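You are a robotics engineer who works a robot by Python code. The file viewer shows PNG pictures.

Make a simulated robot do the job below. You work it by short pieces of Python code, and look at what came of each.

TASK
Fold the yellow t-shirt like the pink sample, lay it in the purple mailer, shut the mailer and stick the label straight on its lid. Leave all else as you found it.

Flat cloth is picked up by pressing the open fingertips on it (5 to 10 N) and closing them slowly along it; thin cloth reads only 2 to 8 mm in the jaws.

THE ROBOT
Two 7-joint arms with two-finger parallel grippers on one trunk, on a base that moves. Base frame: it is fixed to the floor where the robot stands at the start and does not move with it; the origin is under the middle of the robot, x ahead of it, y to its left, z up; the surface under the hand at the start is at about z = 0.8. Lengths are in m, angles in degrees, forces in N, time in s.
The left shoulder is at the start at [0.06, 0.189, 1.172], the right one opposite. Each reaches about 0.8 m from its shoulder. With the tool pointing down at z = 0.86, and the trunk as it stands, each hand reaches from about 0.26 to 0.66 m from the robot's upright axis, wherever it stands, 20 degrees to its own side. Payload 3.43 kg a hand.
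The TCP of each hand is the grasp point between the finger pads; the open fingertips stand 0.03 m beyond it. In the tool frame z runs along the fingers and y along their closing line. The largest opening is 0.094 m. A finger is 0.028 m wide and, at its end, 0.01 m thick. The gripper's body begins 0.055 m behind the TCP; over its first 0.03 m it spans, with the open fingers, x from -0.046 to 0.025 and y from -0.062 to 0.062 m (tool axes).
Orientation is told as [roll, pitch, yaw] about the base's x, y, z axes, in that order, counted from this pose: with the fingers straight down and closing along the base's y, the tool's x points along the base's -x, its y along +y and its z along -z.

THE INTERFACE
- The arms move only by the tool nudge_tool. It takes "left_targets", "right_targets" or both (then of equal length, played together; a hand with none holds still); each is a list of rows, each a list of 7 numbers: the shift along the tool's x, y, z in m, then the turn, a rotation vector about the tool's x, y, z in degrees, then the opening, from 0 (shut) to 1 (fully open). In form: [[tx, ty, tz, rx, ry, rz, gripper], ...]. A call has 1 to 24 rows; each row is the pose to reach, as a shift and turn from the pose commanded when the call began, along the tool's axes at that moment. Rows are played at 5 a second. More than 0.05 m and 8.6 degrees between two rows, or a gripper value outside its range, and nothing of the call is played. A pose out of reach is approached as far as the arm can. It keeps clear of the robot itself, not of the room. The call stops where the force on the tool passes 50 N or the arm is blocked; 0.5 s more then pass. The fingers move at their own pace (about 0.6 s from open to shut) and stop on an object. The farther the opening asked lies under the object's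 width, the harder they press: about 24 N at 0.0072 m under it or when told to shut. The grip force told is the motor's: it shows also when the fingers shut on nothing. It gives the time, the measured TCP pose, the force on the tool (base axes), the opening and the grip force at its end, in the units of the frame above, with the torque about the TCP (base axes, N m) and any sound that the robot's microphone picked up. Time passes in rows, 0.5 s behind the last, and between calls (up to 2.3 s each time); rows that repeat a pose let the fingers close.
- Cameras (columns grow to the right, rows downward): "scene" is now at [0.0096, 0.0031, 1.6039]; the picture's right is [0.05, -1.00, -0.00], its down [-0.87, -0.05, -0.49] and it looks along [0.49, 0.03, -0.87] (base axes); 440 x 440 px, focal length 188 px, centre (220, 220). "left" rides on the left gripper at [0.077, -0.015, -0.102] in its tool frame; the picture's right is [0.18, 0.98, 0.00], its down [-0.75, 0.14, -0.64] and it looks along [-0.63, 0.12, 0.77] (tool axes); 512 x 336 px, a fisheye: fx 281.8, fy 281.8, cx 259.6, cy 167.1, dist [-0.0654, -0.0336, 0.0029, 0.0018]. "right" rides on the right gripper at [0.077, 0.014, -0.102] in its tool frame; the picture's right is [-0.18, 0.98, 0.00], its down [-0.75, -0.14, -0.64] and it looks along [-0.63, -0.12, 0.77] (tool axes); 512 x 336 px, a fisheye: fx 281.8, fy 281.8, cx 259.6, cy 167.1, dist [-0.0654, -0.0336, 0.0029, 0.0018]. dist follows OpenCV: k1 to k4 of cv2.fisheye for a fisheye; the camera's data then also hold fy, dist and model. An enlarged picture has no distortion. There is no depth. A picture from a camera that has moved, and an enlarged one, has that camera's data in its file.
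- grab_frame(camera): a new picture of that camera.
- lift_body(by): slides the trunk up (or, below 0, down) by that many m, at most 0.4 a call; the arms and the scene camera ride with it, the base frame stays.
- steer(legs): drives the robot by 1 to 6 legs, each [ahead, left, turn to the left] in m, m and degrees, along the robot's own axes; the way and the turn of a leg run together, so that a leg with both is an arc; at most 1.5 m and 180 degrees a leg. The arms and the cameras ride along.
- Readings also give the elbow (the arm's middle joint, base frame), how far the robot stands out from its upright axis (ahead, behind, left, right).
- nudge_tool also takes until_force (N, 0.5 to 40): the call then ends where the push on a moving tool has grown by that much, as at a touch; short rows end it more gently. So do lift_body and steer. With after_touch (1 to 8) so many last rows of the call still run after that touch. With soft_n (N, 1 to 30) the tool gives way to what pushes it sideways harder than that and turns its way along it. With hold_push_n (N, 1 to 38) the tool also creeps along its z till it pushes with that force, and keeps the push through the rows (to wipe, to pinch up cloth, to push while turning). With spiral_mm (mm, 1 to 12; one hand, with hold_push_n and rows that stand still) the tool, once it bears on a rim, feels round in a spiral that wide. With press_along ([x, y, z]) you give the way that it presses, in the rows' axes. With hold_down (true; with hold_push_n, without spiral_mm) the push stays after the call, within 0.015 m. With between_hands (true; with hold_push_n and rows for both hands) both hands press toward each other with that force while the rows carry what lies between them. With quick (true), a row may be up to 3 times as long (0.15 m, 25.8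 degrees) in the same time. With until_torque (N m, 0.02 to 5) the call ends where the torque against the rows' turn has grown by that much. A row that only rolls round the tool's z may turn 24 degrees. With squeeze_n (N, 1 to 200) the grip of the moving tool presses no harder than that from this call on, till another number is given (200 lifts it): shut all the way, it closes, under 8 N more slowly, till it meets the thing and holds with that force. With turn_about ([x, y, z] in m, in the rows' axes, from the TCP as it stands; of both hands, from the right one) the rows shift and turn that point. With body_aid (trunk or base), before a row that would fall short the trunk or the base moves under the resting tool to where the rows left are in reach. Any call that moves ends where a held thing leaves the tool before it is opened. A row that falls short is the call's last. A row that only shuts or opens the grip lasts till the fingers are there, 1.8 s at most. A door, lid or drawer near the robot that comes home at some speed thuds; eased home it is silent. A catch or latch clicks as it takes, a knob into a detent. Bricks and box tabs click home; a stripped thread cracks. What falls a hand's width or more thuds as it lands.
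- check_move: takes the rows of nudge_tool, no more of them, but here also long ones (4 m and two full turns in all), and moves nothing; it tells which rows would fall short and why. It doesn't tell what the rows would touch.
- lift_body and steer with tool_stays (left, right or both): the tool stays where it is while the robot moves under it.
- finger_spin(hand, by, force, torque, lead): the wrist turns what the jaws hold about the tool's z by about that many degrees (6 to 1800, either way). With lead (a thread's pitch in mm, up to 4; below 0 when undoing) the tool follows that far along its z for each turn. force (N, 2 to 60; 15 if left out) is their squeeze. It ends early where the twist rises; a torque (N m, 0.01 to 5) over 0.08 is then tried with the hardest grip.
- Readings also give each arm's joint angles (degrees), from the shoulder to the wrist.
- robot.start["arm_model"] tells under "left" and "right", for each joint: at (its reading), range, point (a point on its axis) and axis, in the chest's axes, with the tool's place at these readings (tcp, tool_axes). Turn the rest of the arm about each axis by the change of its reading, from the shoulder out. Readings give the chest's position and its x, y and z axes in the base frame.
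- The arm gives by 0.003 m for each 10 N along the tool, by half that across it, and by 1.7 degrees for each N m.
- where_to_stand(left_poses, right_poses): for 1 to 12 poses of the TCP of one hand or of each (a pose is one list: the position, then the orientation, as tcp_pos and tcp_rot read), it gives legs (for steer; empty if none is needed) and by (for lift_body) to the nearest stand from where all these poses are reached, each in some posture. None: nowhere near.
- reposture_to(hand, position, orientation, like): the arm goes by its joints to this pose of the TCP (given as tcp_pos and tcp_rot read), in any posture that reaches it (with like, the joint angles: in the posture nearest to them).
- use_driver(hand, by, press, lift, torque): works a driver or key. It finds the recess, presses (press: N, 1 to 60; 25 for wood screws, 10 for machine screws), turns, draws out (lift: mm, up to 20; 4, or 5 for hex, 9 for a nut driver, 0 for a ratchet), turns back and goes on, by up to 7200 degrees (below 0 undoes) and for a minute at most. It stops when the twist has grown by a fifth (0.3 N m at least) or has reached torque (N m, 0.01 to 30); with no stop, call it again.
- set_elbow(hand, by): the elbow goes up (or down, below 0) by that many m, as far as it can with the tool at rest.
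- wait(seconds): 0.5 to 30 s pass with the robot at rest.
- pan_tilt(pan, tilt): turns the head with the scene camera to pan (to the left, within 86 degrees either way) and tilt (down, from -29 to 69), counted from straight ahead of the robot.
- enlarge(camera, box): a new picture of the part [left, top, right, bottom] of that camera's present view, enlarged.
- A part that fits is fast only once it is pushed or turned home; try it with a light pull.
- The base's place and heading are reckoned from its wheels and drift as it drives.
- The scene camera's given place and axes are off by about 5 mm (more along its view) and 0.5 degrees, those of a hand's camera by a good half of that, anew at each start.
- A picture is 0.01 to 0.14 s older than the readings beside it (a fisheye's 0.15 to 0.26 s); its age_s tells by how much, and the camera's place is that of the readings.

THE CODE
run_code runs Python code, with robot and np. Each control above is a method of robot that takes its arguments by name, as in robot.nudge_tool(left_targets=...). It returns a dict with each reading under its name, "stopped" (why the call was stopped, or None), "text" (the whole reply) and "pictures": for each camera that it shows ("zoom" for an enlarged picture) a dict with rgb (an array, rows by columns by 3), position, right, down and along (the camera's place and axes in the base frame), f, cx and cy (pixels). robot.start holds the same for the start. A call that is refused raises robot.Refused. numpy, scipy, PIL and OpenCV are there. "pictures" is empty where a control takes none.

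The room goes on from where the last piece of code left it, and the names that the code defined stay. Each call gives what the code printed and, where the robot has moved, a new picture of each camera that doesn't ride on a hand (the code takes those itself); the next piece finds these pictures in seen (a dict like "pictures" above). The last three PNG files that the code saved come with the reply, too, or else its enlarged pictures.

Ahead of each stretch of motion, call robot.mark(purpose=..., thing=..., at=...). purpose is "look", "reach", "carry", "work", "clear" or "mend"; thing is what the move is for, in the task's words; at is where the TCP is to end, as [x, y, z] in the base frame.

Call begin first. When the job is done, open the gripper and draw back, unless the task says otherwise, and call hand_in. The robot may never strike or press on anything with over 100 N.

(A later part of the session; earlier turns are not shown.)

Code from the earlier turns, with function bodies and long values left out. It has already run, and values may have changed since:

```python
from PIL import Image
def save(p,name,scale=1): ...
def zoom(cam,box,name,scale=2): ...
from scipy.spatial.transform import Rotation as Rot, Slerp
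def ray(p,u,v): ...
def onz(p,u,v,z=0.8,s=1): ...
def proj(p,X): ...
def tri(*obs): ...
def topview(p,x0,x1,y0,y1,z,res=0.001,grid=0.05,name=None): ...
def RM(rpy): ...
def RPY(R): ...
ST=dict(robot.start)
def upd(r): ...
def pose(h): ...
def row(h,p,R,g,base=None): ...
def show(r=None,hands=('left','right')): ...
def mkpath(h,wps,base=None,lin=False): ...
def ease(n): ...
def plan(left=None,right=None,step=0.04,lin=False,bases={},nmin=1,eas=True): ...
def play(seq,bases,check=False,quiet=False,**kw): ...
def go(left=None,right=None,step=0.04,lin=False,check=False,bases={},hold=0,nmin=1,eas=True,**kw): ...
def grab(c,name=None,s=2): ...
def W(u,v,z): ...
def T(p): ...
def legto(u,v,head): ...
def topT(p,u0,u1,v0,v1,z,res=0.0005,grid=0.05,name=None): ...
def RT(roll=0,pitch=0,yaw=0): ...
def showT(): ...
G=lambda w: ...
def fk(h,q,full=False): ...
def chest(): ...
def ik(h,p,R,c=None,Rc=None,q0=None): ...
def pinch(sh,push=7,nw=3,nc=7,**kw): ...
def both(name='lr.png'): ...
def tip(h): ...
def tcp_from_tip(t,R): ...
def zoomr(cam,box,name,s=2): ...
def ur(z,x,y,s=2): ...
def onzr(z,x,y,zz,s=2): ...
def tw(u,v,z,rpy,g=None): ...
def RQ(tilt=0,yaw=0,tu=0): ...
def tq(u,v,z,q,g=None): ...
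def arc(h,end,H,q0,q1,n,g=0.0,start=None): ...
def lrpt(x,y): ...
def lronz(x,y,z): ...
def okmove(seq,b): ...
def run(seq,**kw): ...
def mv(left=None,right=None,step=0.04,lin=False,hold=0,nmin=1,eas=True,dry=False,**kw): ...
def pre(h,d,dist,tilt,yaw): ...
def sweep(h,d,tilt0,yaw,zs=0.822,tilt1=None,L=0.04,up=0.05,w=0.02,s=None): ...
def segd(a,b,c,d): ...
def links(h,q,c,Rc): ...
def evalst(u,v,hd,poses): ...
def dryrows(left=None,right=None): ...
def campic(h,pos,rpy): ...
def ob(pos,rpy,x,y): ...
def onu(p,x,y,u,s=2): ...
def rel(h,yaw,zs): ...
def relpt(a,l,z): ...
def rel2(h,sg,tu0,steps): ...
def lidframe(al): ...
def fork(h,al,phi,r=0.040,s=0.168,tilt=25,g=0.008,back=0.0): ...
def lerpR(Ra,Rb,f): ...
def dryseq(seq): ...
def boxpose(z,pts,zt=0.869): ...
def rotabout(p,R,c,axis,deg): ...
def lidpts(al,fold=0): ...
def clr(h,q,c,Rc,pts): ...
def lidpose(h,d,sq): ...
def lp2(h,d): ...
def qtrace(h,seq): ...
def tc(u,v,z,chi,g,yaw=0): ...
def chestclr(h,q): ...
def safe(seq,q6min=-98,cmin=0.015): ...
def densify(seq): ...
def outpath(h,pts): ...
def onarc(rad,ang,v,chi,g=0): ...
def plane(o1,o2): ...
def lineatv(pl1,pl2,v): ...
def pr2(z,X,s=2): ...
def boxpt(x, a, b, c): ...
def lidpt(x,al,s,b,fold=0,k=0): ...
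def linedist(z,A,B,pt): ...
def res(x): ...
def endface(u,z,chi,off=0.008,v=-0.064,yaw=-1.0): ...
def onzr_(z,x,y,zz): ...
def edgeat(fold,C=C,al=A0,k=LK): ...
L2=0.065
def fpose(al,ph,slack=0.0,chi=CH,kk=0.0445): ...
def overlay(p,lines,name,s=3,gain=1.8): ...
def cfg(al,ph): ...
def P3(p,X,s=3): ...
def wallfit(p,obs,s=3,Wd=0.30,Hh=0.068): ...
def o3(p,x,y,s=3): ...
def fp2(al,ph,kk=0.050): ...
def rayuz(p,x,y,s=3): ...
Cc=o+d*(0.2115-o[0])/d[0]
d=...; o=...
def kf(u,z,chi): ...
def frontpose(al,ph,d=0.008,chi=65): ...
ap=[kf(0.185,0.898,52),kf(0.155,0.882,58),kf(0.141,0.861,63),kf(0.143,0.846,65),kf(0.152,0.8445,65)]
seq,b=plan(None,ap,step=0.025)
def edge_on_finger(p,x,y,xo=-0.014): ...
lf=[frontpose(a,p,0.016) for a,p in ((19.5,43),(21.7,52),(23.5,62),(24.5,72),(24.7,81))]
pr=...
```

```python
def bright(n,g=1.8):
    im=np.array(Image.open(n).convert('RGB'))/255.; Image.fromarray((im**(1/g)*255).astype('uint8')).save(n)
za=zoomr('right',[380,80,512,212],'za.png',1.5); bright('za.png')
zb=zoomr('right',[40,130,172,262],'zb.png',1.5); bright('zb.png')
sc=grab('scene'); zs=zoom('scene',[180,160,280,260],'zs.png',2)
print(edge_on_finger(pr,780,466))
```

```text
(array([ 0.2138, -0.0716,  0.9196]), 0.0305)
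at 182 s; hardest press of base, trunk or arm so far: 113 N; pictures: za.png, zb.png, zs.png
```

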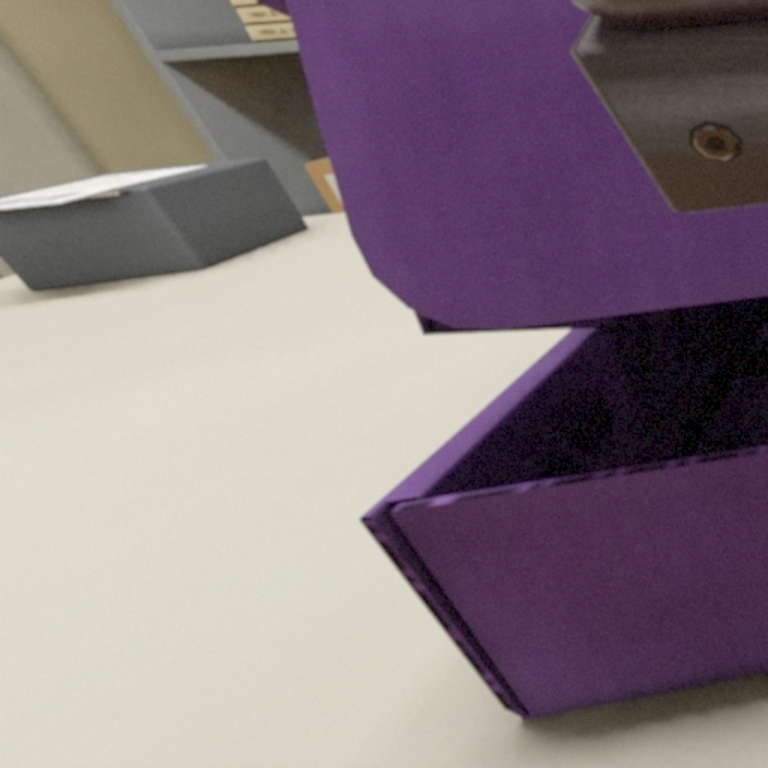

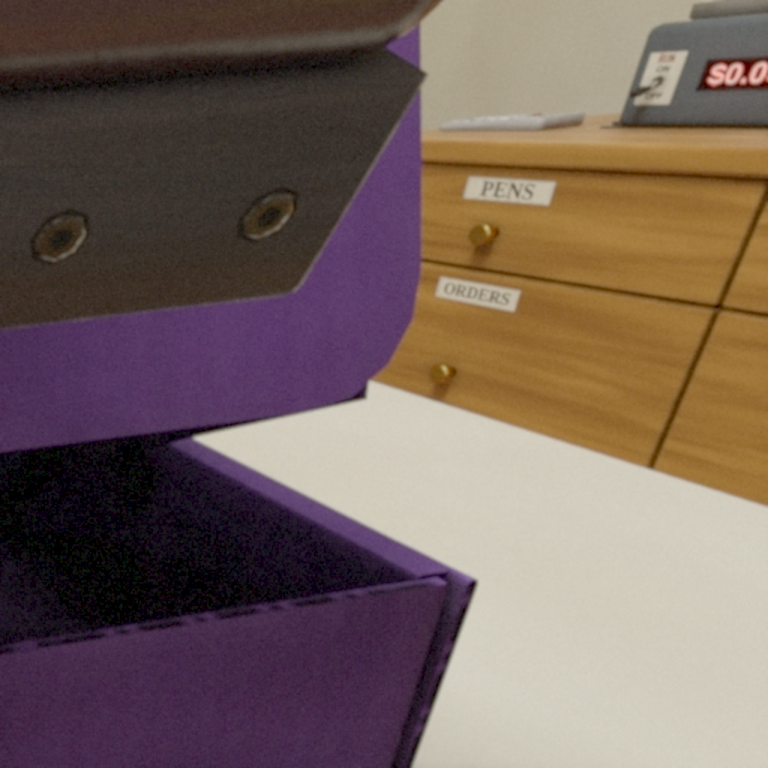

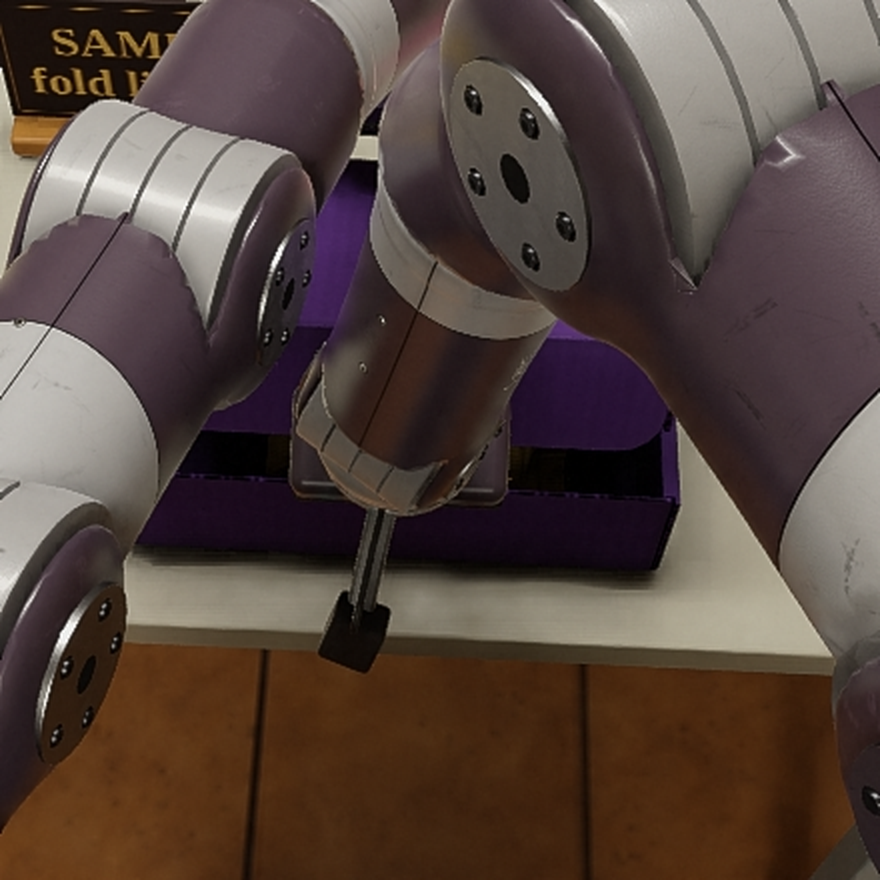

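```python
def plane2(p,a,b):
    o,d1=ray(p,*a); o,d2=ray(p,*b); n=np.cross(d1,d2); n/=np.linalg.norm(n); return o,n
def line_uz(pl1,pl2,v=-0.064):
    A=np.array([T(pl1[1]),T(pl2[1])]); c=np.array([pl1[1]@pl1[0],pl2[1]@pl2[0]])
    x=np.linalg.solve(A[:,[0,2]],c-A[:,1]*v); return x.round(4)
def hp(p,a,b): return plane2(p,o3(p,*a)[1:3],o3(p,*b)[1:3])
def sp(z,a,b,s=2): return plane2(z,np.array(a)/s,np.array(b)/s)
wt=line_uz(hp(pr,(300,717),(1200,575)),sp(zs,(190,477),(660,497)))
wb=line_uz(hp(pr,(252,925),(1262,760)),sp(zs,(150,546),(655,570)))
ed=line_uz(hp(pr,(300,537),(1140,426)),sp(zs,(210,431),(610,449)))
cr=line_uz(hp(pr,(80,256),(1262,146)),sp(zs,(300,327),(600,339)))
print(wt,wb,ed,cr)
d=cr-ed; print('flap',np.linalg.norm(d),np.degrees(np.arctan2(d[1],d[0])))
print('edge-wall',ed-wt,'crease-wall',cr-wt)
for Lh in (0.219,0.223):
    Hh=wt+[Lh+0.003,0]; e=cr-Hh; print(np.linalg.norm(e),np.degrees(np.arctan2(e[1],-e[0])))
```

```text
[0.1943 0.8953] [0.1681 0.8676] [0.2046 0.9229] [0.2296 0.9788]
flap 0.061235692206424795 65.9045082941372
edge-wall [0.0103 0.0276] crease-wall [0.0353 0.0835]
0.2045217347863058 24.096177936008083
0.20817958593483657 23.646712867093076
at 182 s; hardest press of base, trunk or arm so far: 113 N; pictures: none, as the robot has not moved
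```

```python
def pairfit(p,a,b,width,yaw=-1.5):
    o,d1=rayuz(p,*a); o,d2=rayuz(p,*b); ax=np.array([-np.sin(np.radians(yaw)),np.cos(np.radians(yaw)),0])
    t=np.linalg.lstsq(np.stack([d1,-d2],1),ax*width,rcond=None)[0]; A=o+t[0]*d1; B=o+t[1]*d2
    return ((A+B)/2).round(4),(A-B).round(4)
for wd in (0.30,0.295,0.29): print('wall top outer',wd,pairfit(pr,(112,722),(1334,546),wd),'bottom',pairfit(pr,(250,925),(1262,760),wd))
for wd in (0.282,0.277): print('inner',wd,pairfit(pr,(146,708),(1304,546),wd))
for wd in (0.282,0.277): print('sideflap corner',wd,pairfit(pr,(125,549),(1277,398),wd))
for wd in (0.276,0.271): print('lid corner',wd,pairfit(pr,(72,256),(1268,144),wd))
```

```text
wall top outer 0.3 (array([ 0.213 , -0.0624,  0.8807]), array([0.0088, 0.2999, 0.0012])) bottom (array([ 0.2158, -0.0636,  0.8046]), array([ 0.0077,  0.2999, -0.0001]))
wall top outer 0.295 (array([ 0.2109, -0.0622,  0.8822]), array([0.0086, 0.2949, 0.0012])) bottom (array([ 0.2137, -0.0633,  0.8074]), array([ 0.0076,  0.2949, -0.0001]))
wall top outer 0.29 (array([ 0.2089, -0.062 ,  0.8838]), array([0.0085, 0.2899, 0.0012])) bottom (array([ 0.2116, -0.0631,  0.8102]), array([ 0.0075,  0.2899, -0.0001]))
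inner 0.282 (array([ 0.2183, -0.0638,  0.8801]), array([0.0089, 0.2818, 0.0022]))
inner 0.277 (array([ 0.216 , -0.0636,  0.8818]), array([0.0088, 0.2768, 0.0022]))
sideflap corner 0.282 (array([ 0.2375, -0.0639,  0.9125]), array([0.0081, 0.2819, 0.0017]))
sideflap corner 0.277 (array([ 0.2348, -0.0636,  0.9135]), array([0.0079, 0.2769, 0.0017]))
lid corner 0.276 (array([ 0.2399, -0.0635,  0.9802]), array([0.0068, 0.2757, 0.0073]))
lid corner 0.271 (array([ 0.2372, -0.0632,  0.98  ]), array([0.0067, 0.2707, 0.0072]))
at 182 s; hardest press of base, trunk or arm so far: 113 N; pictures: none, as the robot has not moved
```

```python
HH=np.array([0.431,0.880])
P,R=pose('right'); print('Kf',T(P+R[:,2]*0.03-R[:,0]*0.014).round(4))
ap=[kf(0.205,0.894,65),kf(0.185,0.898,65),kf(0.172,0.908,65)]
robot.mark(purpose='work',thing='tuck flap of the mailer',at=[float(x) for x in ap[-1][0]])
r=mv(right=ap,step=0.02)
showT(); print(ST['left_wrist_force'])
pl,pr=both()
c_,e_=cfg(25,43)
overlay(pr,[(c_[0]+0.002,c_[1]+0.002,'red'),(e_[0]+0.002,e_[1]+0.002,'lime'),(0.211,0.882,'yellow')],'ov.png')
sc=grab('scene'); zs=zoom('scene',[180,160,280,260],'zs.png',2)
```

```text
Kf [ 0.2269 -0.064   0.892 ]
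t 182.8 stopped: None
  right [0.1555, -0.0408, 0.9282] [0.2, -25.3, 7.4] F [0.2, -0.3, -0.1] gap 0.0 gf 18.1 q [-38.9, 23.4, 38.4, 106.3, 62.1, -17.7, -24.6]
  txt: ["right joints allow a turn about the tool's z of: [270.0, -160.0]", 'hardest press of base, trunk or arm so far: 113 N', 'stops so far: 1']
  left uvz [ 0.4416 -0.0585  0.8837] rpyT [  0.3 -20.6  -0.6]
  right uvz [ 0.1479 -0.0631  0.9282] rpyT [  0.2 -25.3  -1. ]
[0.3, 0.2, 1.7]
at 183 s; hardest press of base, trunk or arm so far: 113 N; pictures: scene, lr.png, ov.png, zs.png
```

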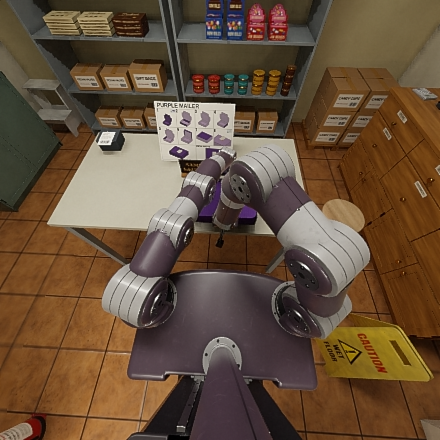

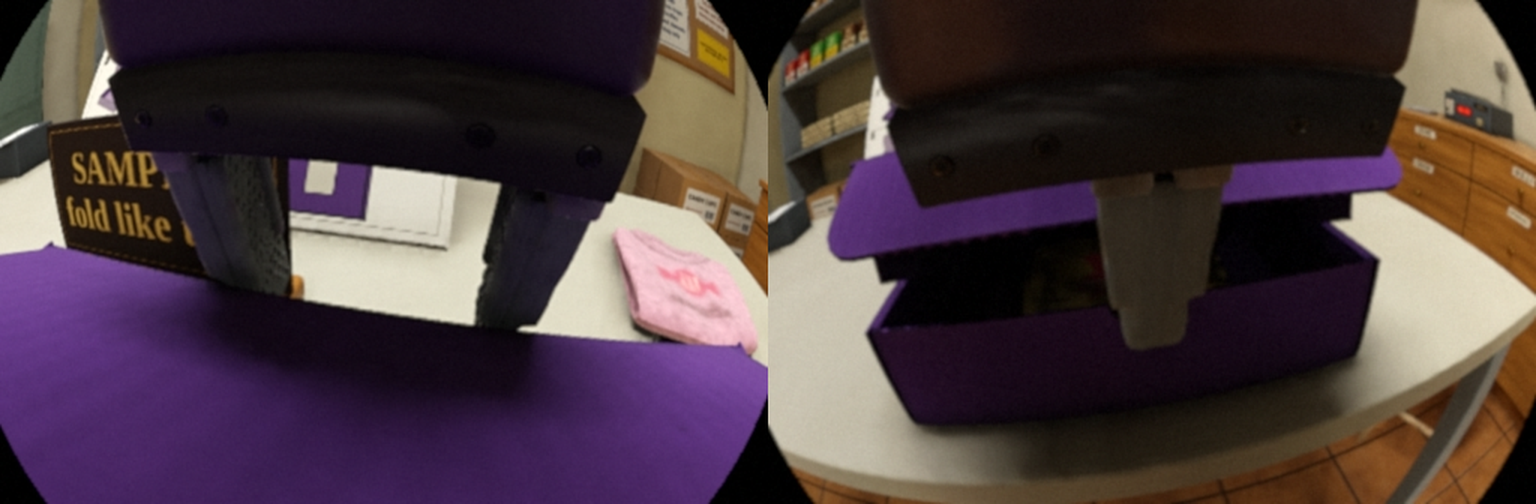

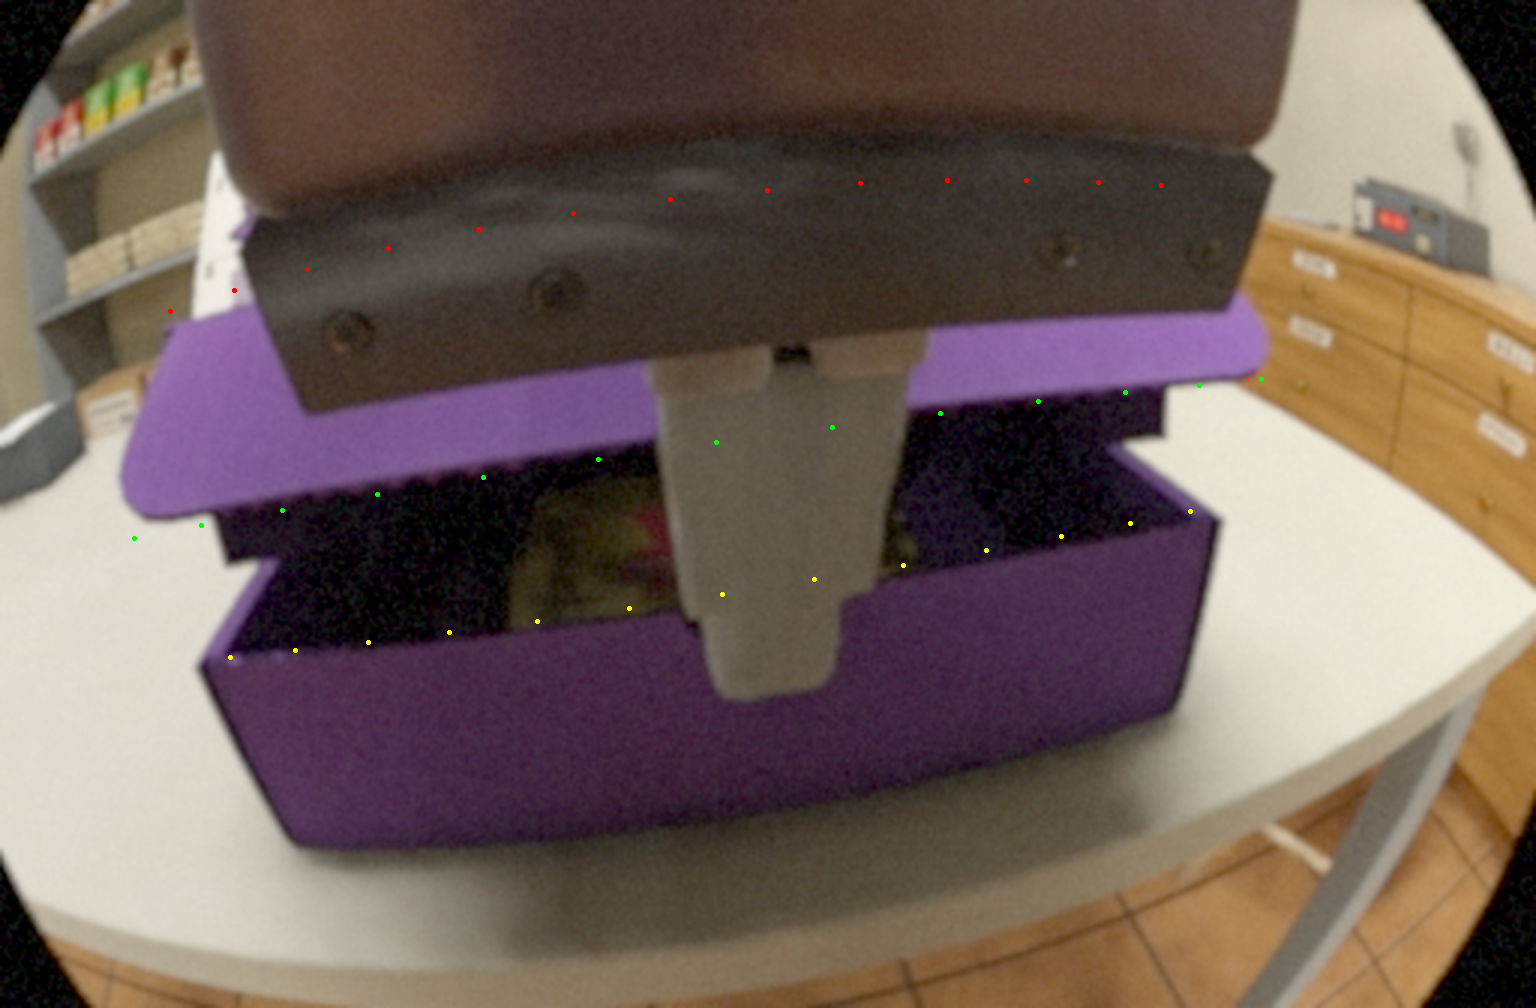

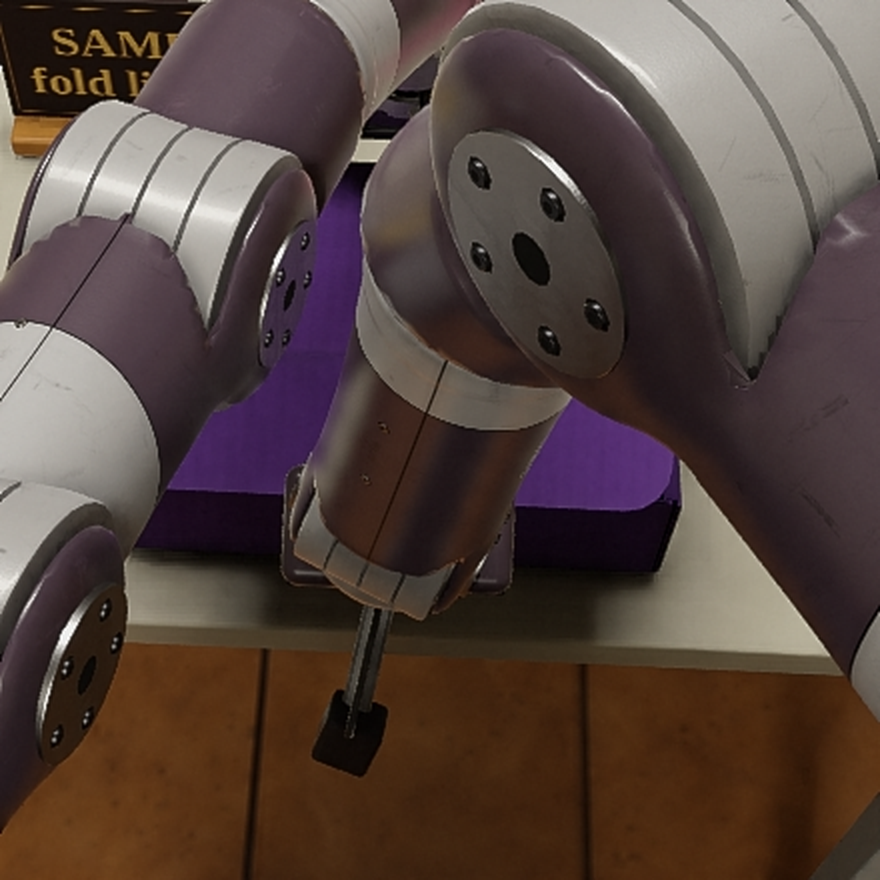

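```python
print('wall',pairfit(pr,(199,666),(1222,519),0.295))
print('sideflap',pairfit(pr,(229,563),(1166,436),0.277))
o,d=rayuz(pr,167,328); print('lid corner',(o+d*(-0.0635+0.1355-o[1])/d[1]).round(4))
o,d=rayuz(pr,780,420)
for u in (0.165,0.17,0.175,0.18): print('edge',(o+d*(u-o[0])/d[0]).round(4))
print('edge(scene)',line_uz(hp(pr,(300,496),(1140,385)),sp(zs,(170,490),(610,510))))
print('flap widest', pairfit(pr,(121,478),(1271,343),0.262),pairfit(pr,(121,478),(1271,343),0.268))
```

```text
wall (array([ 0.2061, -0.0628,  0.8816]), array([0.0083, 0.2949, 0.0009]))
sideflap (array([ 0.2297, -0.064 ,  0.9001]), array([0.0079, 0.2769, 0.0014]))
lid corner [0.2299 0.072  0.971 ]
edge [ 0.165  -0.0727  0.9409]
edge [ 0.17   -0.0736  0.9391]
edge [ 0.175  -0.0746  0.9373]
edge [ 0.18   -0.0755  0.9355]
edge(scene) [0.1584 0.9426]
flap widest (array([ 0.1791, -0.0638,  0.9449]), array([0.0081, 0.2618, 0.0042])) (array([ 0.1824, -0.0641,  0.9439]), array([0.0083, 0.2678, 0.0043]))
at 183 s; hardest press of base, trunk or arm so far: 113 N; pictures: none, as the robot has not moved
```

```python
HH=np.array([0.430,0.880])
def cornerpose(al,ph,kk=0.040,chi=65):
    c_,e_=cfg(al,ph); K=c_+(e_-c_)*kk/L2; return kf(K[0],K[1],chi)
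ap=[kf(0.162,0.926,65),kf(0.157,0.943,65),kf(0.168,0.951,65),kf(0.187,0.952,65)]
seq,b=plan(None,ap,step=0.02)
lf=[cornerpose(a,p) for a,p in ((23.5,27),(23.5,37),(23.4,47),(23.2,57),(22.8,67),(22.2,77),(21,85),(19.3,87.5))]
for s_ in lf: print(T(s_[0]).round(4))
if safe({'right':seq['right']+lf}):
    robot.mark(purpose='work',thing='tuck flap of the mailer',at=[float(x) for x in lf[-1][0]])
    r=run(seq)
    if r and not r['stopped']: r=run({'right':lf},until_force=14)
    showT(); print(ST['left_wrist_force'])
    pl,pr=both()
    c_,e_=cfg(19.3,87.5)
    overlay(pr,[(c_[0]+0.002,c_[1]+0.002,'red'),(e_[0]+0.002,e_[1]+0.002,'lime'),(0.211,0.882,'yellow')],'ov.png')
    sc=grab('scene'); zs=zoom('scene',[180,160,280,260],'zs.png',2)
```

```text
[ 0.1682 -0.0636  0.9704]
[ 0.1719 -0.0636  0.9645]
[ 0.1764 -0.0636  0.959 ]
[ 0.1816 -0.0636  0.954 ]
[ 0.1871 -0.0636  0.9493]
[ 0.1929 -0.0636  0.945 ]
[ 0.1967 -0.0636  0.9399]
[ 0.1962 -0.0636  0.9337]
right min q6 -17.5 min chest clr 0.108 last q [-33.8  33.2  25.  105.3  71.7 -14.5 -39.6]
t 184.3 stopped: None
  right [0.1686, -0.0392, 0.9736] [-0.4, -24.7, 7.6] F [0.2, -0.1, -0.3] gap 0.0 gf 17.1 q [-37.5, 26.7, 19.1, 117.2, 79.4, -15.4, -44.1]
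  txt: ["right joints allow a turn about the tool's z of: [280.0, -130.0]", 'hardest press of base, trunk or arm so far: 113 N', 'stops so far: 1']
CHECK: right hand would fall short: row 6, 7, 8 (row 6: the arm would meet the other arm; short by 0.008 m and 0.0 degrees; the last pose is in reach with the trunk moved by 0.05 m; with body_aid the robot looks for a place from which the rows are in reach)
  left uvz [ 0.4415 -0.0586  0.8835] rpyT [  0.3 -20.6  -0.5]
  right uvz [ 0.1611 -0.0634  0.9736] rpyT [ -0.4 -24.7  -0.8]
[0.0, 0.0, 0.0]
at 184 s; hardest press of base, trunk or arm so far: 113 N; pictures: scene, lr.png, ov.png, zs.png
```

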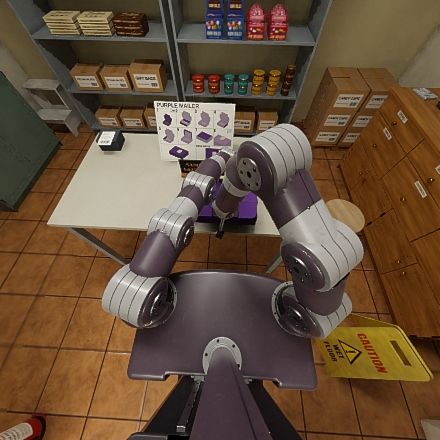

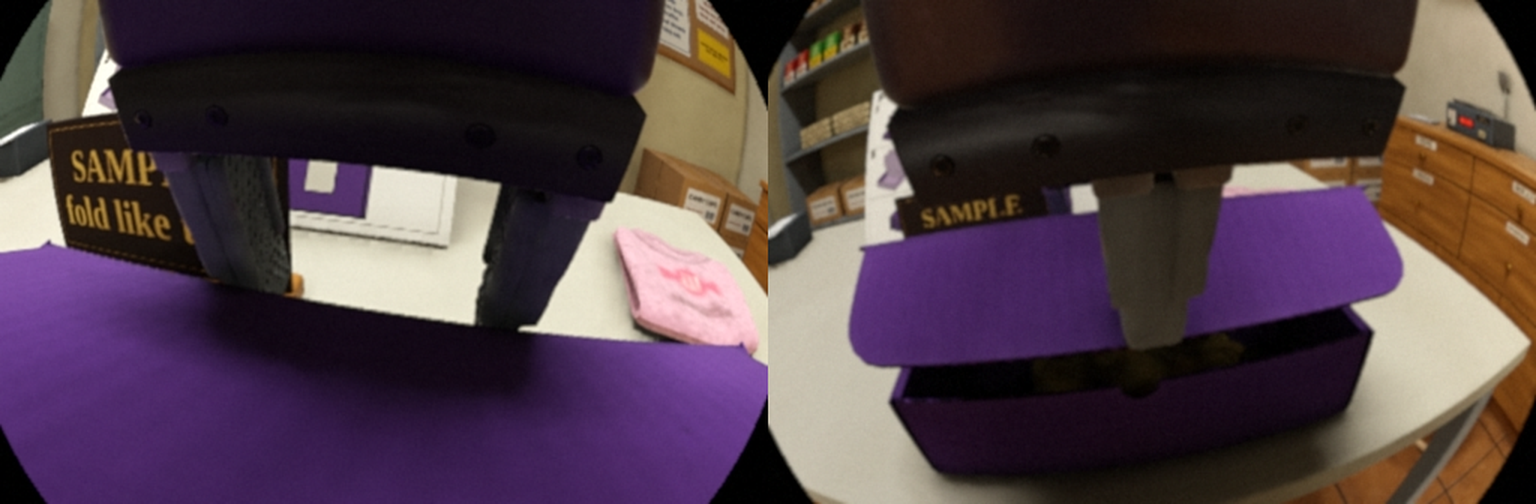

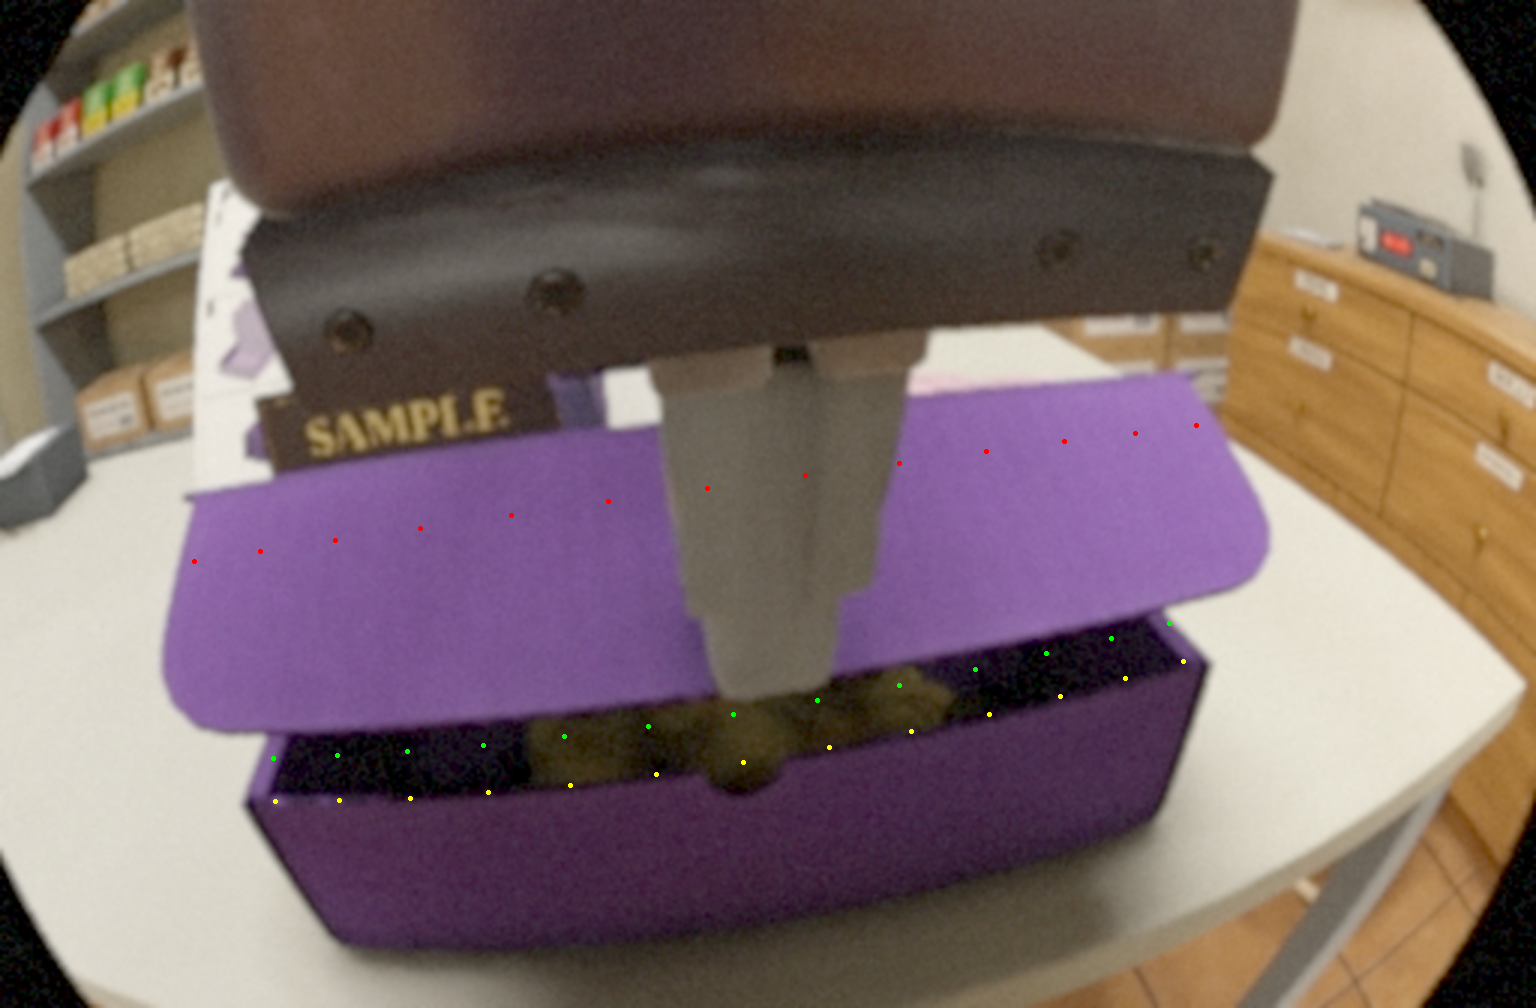

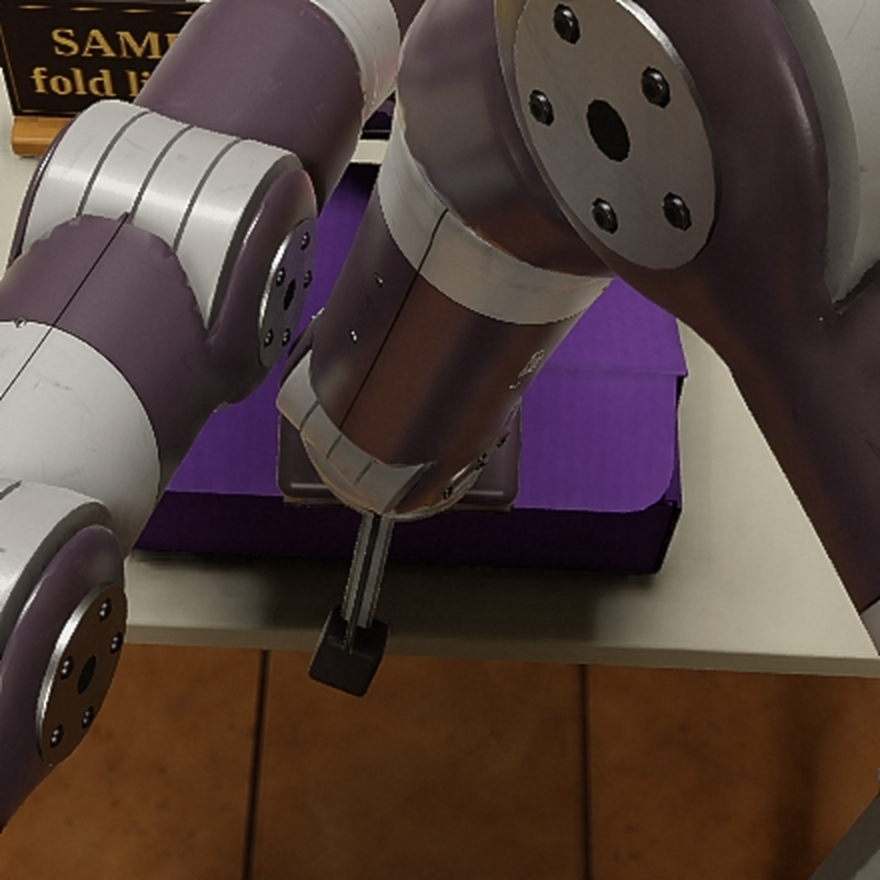

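```python
lf=[cornerpose(a,p,chi=c) for a,p,c in ((23.5,27,64),(23.5,37,62),(23.4,47,60),(23.2,57,58),(22.8,67,56),(22.2,77,54),(21,85,52.5),(19.3,87.5,52))]
dn=[cornerpose(a,107-a,chi=52) for a in (17.5,15.5,13.7)]
if safe({'right':lf+dn}) and dryseq({'right':lf+dn}):
    robot.mark(purpose='work',thing='tuck flap of the mailer',at=[float(x) for x in lf[-1][0]])
    r=run({'right':lf},until_force=14)
    showT(); print(ST['left_wrist_force'])
    pl,pr=both()
    c_,e_=cfg(19.3,87.5)
    overlay(pr,[(c_[0]+0.002,c_[1]+0.002,'red'),(e_[0]+0.002,e_[1]+0.002,'lime'),(0.211,0.882,'yellow')],'ov.png')
    sc=grab('scene'); zs=zoom('scene',[180,160,280,260],'zs.png',2)
```

```text
right min q6 -31.6 min chest clr 0.11 last q [-38.5  28.5  45.9  96.9  47.3 -31.6 -10.4]
True
t 187.0 stopped: stopped in row 8 (right hand): the force on the tool changed by as much as was asked; the commanded pose now lies on the row's line, as far along as the tool got
  right [0.1949, -0.0354, 0.9386] [0.3, -35.8, 7.4] F [0.3, 0.0, -0.3] gap 0.0 gf 17.7 q [-38.2, 23.5, 41.7, 102.2, 52.6, -27.0, -16.7]
  txt: ["right joints allow a turn about the tool's z of: [240.0, -160.0]", 'hardest press of base, trunk or arm so far: 113 N', 'stops so far: 1', "stopped in row 8 (right hand): the force on the tool changed by as much as was asked; the commanded pose now lies on the row's line, as far along as the tool got"]
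  left uvz [ 0.4452 -0.0587  0.8849] rpyT [  0.2 -21.1  -0.3]
  right uvz [ 0.1876 -0.0635  0.9386] rpyT [  0.3 -35.8  -1. ]
[-0.3, 0.2, -0.1]
at 187 s; hardest press of base, trunk or arm so far: 113 N; pictures: scene, lr.png, ov.png, zs.png
```

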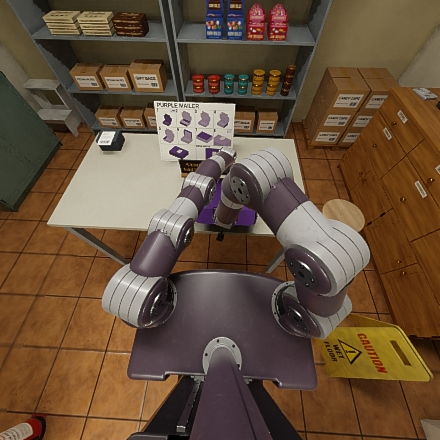

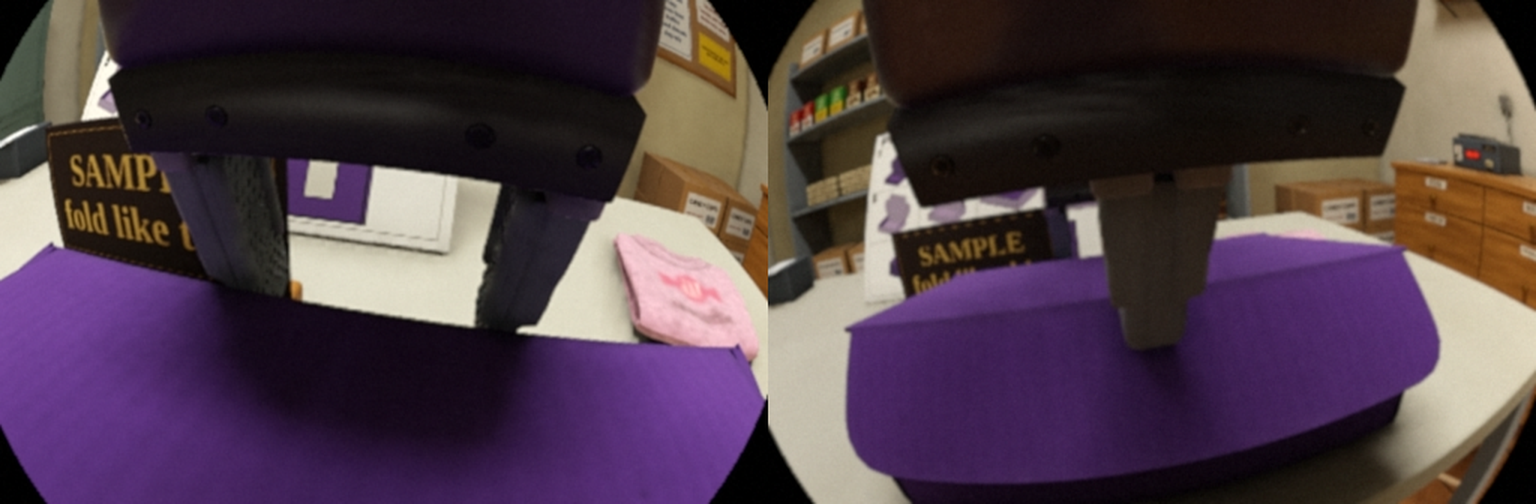

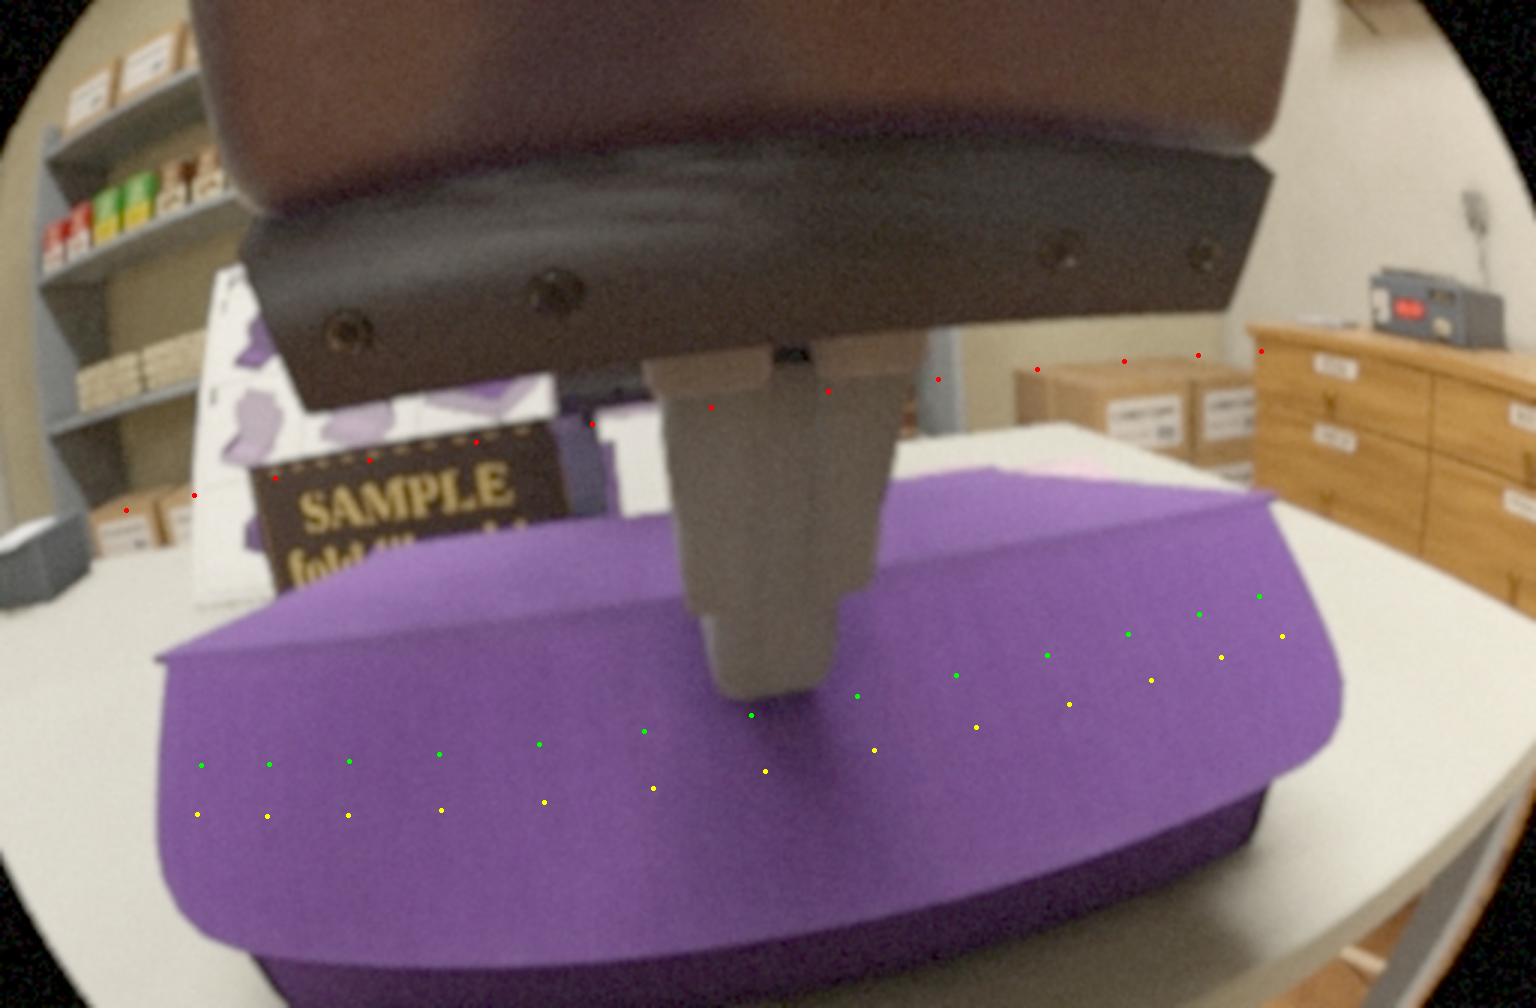

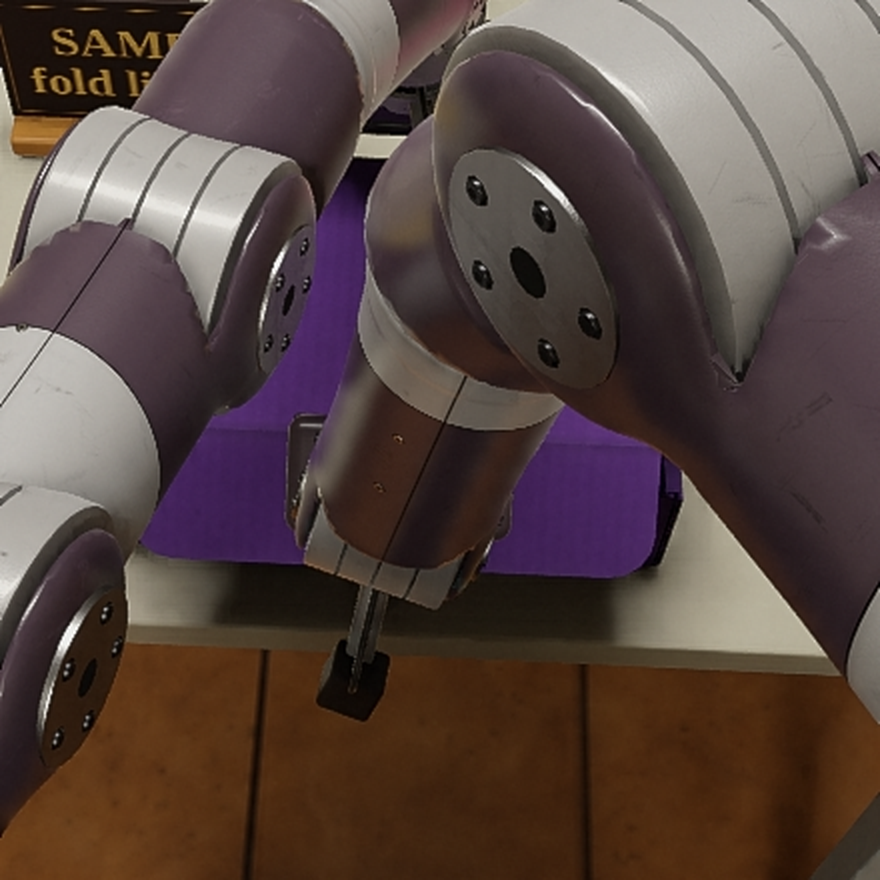

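```python
print('lid corners',pairfit(pr,(155,658),(1277,495),0.271))
print('widest',pairfit(pr,(157,830),(1343,690),0.258),pairfit(pr,(157,830),(1343,690),0.262))
o,d=rayuz(pr,780,934)
for u in (0.17,0.175,0.18,0.185): print('edge',(o+d*(u-o[0])/d[0]).round(4))
q0=ST['right_joint angles']
for chi in (35,30,25,20):
    for yaw in (-1,15,30):
        out=[]
        for (u,z) in ((0.17,0.87),(0.16,0.935),(0.2,0.905)):
            p,R,g=endface(u,z,chi,off=0.0,yaw=yaw); q,e1,e2=ik('right',p,R,q0=q0); out.append((round(chestclr('right',q),3),round(q[5])))
        print(chi,yaw,out)
```

```text
lid corners (array([ 0.2164, -0.063 ,  0.9203]), array([0.0074, 0.2709, 0.0008]))
widest (array([ 0.1792, -0.0617,  0.89  ]), array([0.0139, 0.2572, 0.0095])) (array([ 0.1809, -0.0619,  0.8887]), array([0.0141, 0.2612, 0.0096]))
edge [ 0.17   -0.0585  0.874 ]
edge [ 0.175  -0.059   0.8691]
edge [ 0.18   -0.0594  0.8642]
edge [ 0.185  -0.0599  0.8592]
35 -1 [(np.float64(0.026), -59), (np.float64(0.016), -56), (np.float64(0.056), -55)]
35 15 [(np.float64(0.035), -65), (np.float64(0.025), -60), (np.float64(0.064), -59)]
35 30 [(np.float64(0.058), -69), (np.float64(0.048), -64), (np.float64(0.087), -61)]
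30 -1 [(np.float64(0.015), -65), (np.float64(0.005), -62), (np.float64(0.046), -62)]
30 15 [(np.float64(0.024), -72), (np.float64(0.014), -68), (np.float64(0.054), -67)]
30 30 [(np.float64(0.048), -76), (np.float64(0.039), -72), (np.float64(0.078), -68)]
25 -1 [(np.float64(0.006), -71), (np.float64(-0.004), -69), (np.float64(0.036), -68)]
25 15 [(np.float64(0.015), -79), (np.float64(0.005), -76), (np.float64(0.045), -74)]
25 30 [(np.float64(0.041), -83), (np.float64(0.031), -80), (np.float64(0.071), -76)]
20 -1 [(np.float64(-0.002), -77), (np.float64(-0.012), -75), (np.float64(0.028), -74)]
20 15 [(np.float64(0.008), -86), (np.float64(-0.002), -83), (np.float64(0.038), -81)]
20 30 [(np.float64(0.035), -90), (np.float64(0.025), -87), (np.float64(0.065), -84)]
at 187 s; hardest press of base, trunk or arm so far: 113 N; pictures: none, as the robot has not moved
```

```python
def lead(u,z,chi,yaw,off=-0.014,v=-0.064):
    R=Rot.from_euler('z',yaw,degrees=True).as_matrix()@RQ(-(90-chi),0)
    yo=-0.009*np.clip((yaw+1.5)/10,0,1)
    return (tcp_from_tip(W(u,v,z)-R[:,0]*off-R[:,1]*yo,R),R,0.0)
P,R=pose('right'); print('Kf',T(P+R[:,2]*0.03-R[:,0]*0.014).round(4))
ap=[lead(0.200,0.919,50,5),lead(0.176,0.893,42,18),lead(0.160,0.868,36,28),lead(0.164,0.856,35,30),lead(0.179,0.856,35,30)]
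seq,b=plan(None,ap,step=0.025)
s1=seq['right']
up=[lead(u,z,c,30) for u,z,c in ((0.182,0.862,35),(0.182,0.873,34),(0.183,0.886,33),(0.184,0.899,32),(0.186,0.911,31),(0.188,0.921,30),(0.189,0.924,30))]
bk=[lead(0.180,0.925,29,30),lead(0.171,0.928,28,30),lead(0.171,0.938,27,30),lead(0.174,0.945,27,30)]
print(len(s1))
if safe({'right':s1+up+bk}) and dryseq({'right':s1+up+bk}):
    robot.mark(purpose='mend',thing='tuck flap of the mailer',at=[float(x) for x in bk[-1][0]])
    r=run({'right':s1+up+bk})
    showT(); print(ST['left_wrist_force'])
    pl,pr=both()
    c_,e_=cfg(23.5,39.5)
    overlay(pr,[(c_[0]+0.002,c_[1]+0.002,'red'),(e_[0]+0.002,e_[1]+0.002,'lime'),(0.211,0.882,'yellow')],'ov.png')
    sc=grab('scene'); zs=zoom('scene',[180,160,280,260],'zs.png',2)
```

```text
Kf [ 0.2165 -0.0638  0.9225]
11
right min q6 -74.8 min chest clr 0.034 last q [-29.   15.9  69.8 104.9  -1.5 -73.7  -0.3]
True
t 191.9 stopped: None
  right [0.149, -0.0527, 0.9456] [-0.1, -63.3, 38.8] F [-1.1, -0.4, 0.0] gap 0.0 gf 17.8 q [-28.8, 15.0, 71.3, 104.3, -2.0, -73.9, -0.5]
  txt: ["right joints allow a turn about the tool's z of: [170.0, -170.0]", 'hardest press of base, trunk or arm so far: 113 N', 'stops so far: 1']
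  left uvz [ 0.4453 -0.0587  0.8858] rpyT [  0.1 -21.2  -0.2]
  right uvz [ 0.1397 -0.0739  0.9456] rpyT [ -0.1 -63.3  30.4]
[0.6, 0.4, 0.5]
at 192 s; hardest press of base, trunk or arm so far: 113 N; pictures: scene, lr.png, ov.png, zs.png
```

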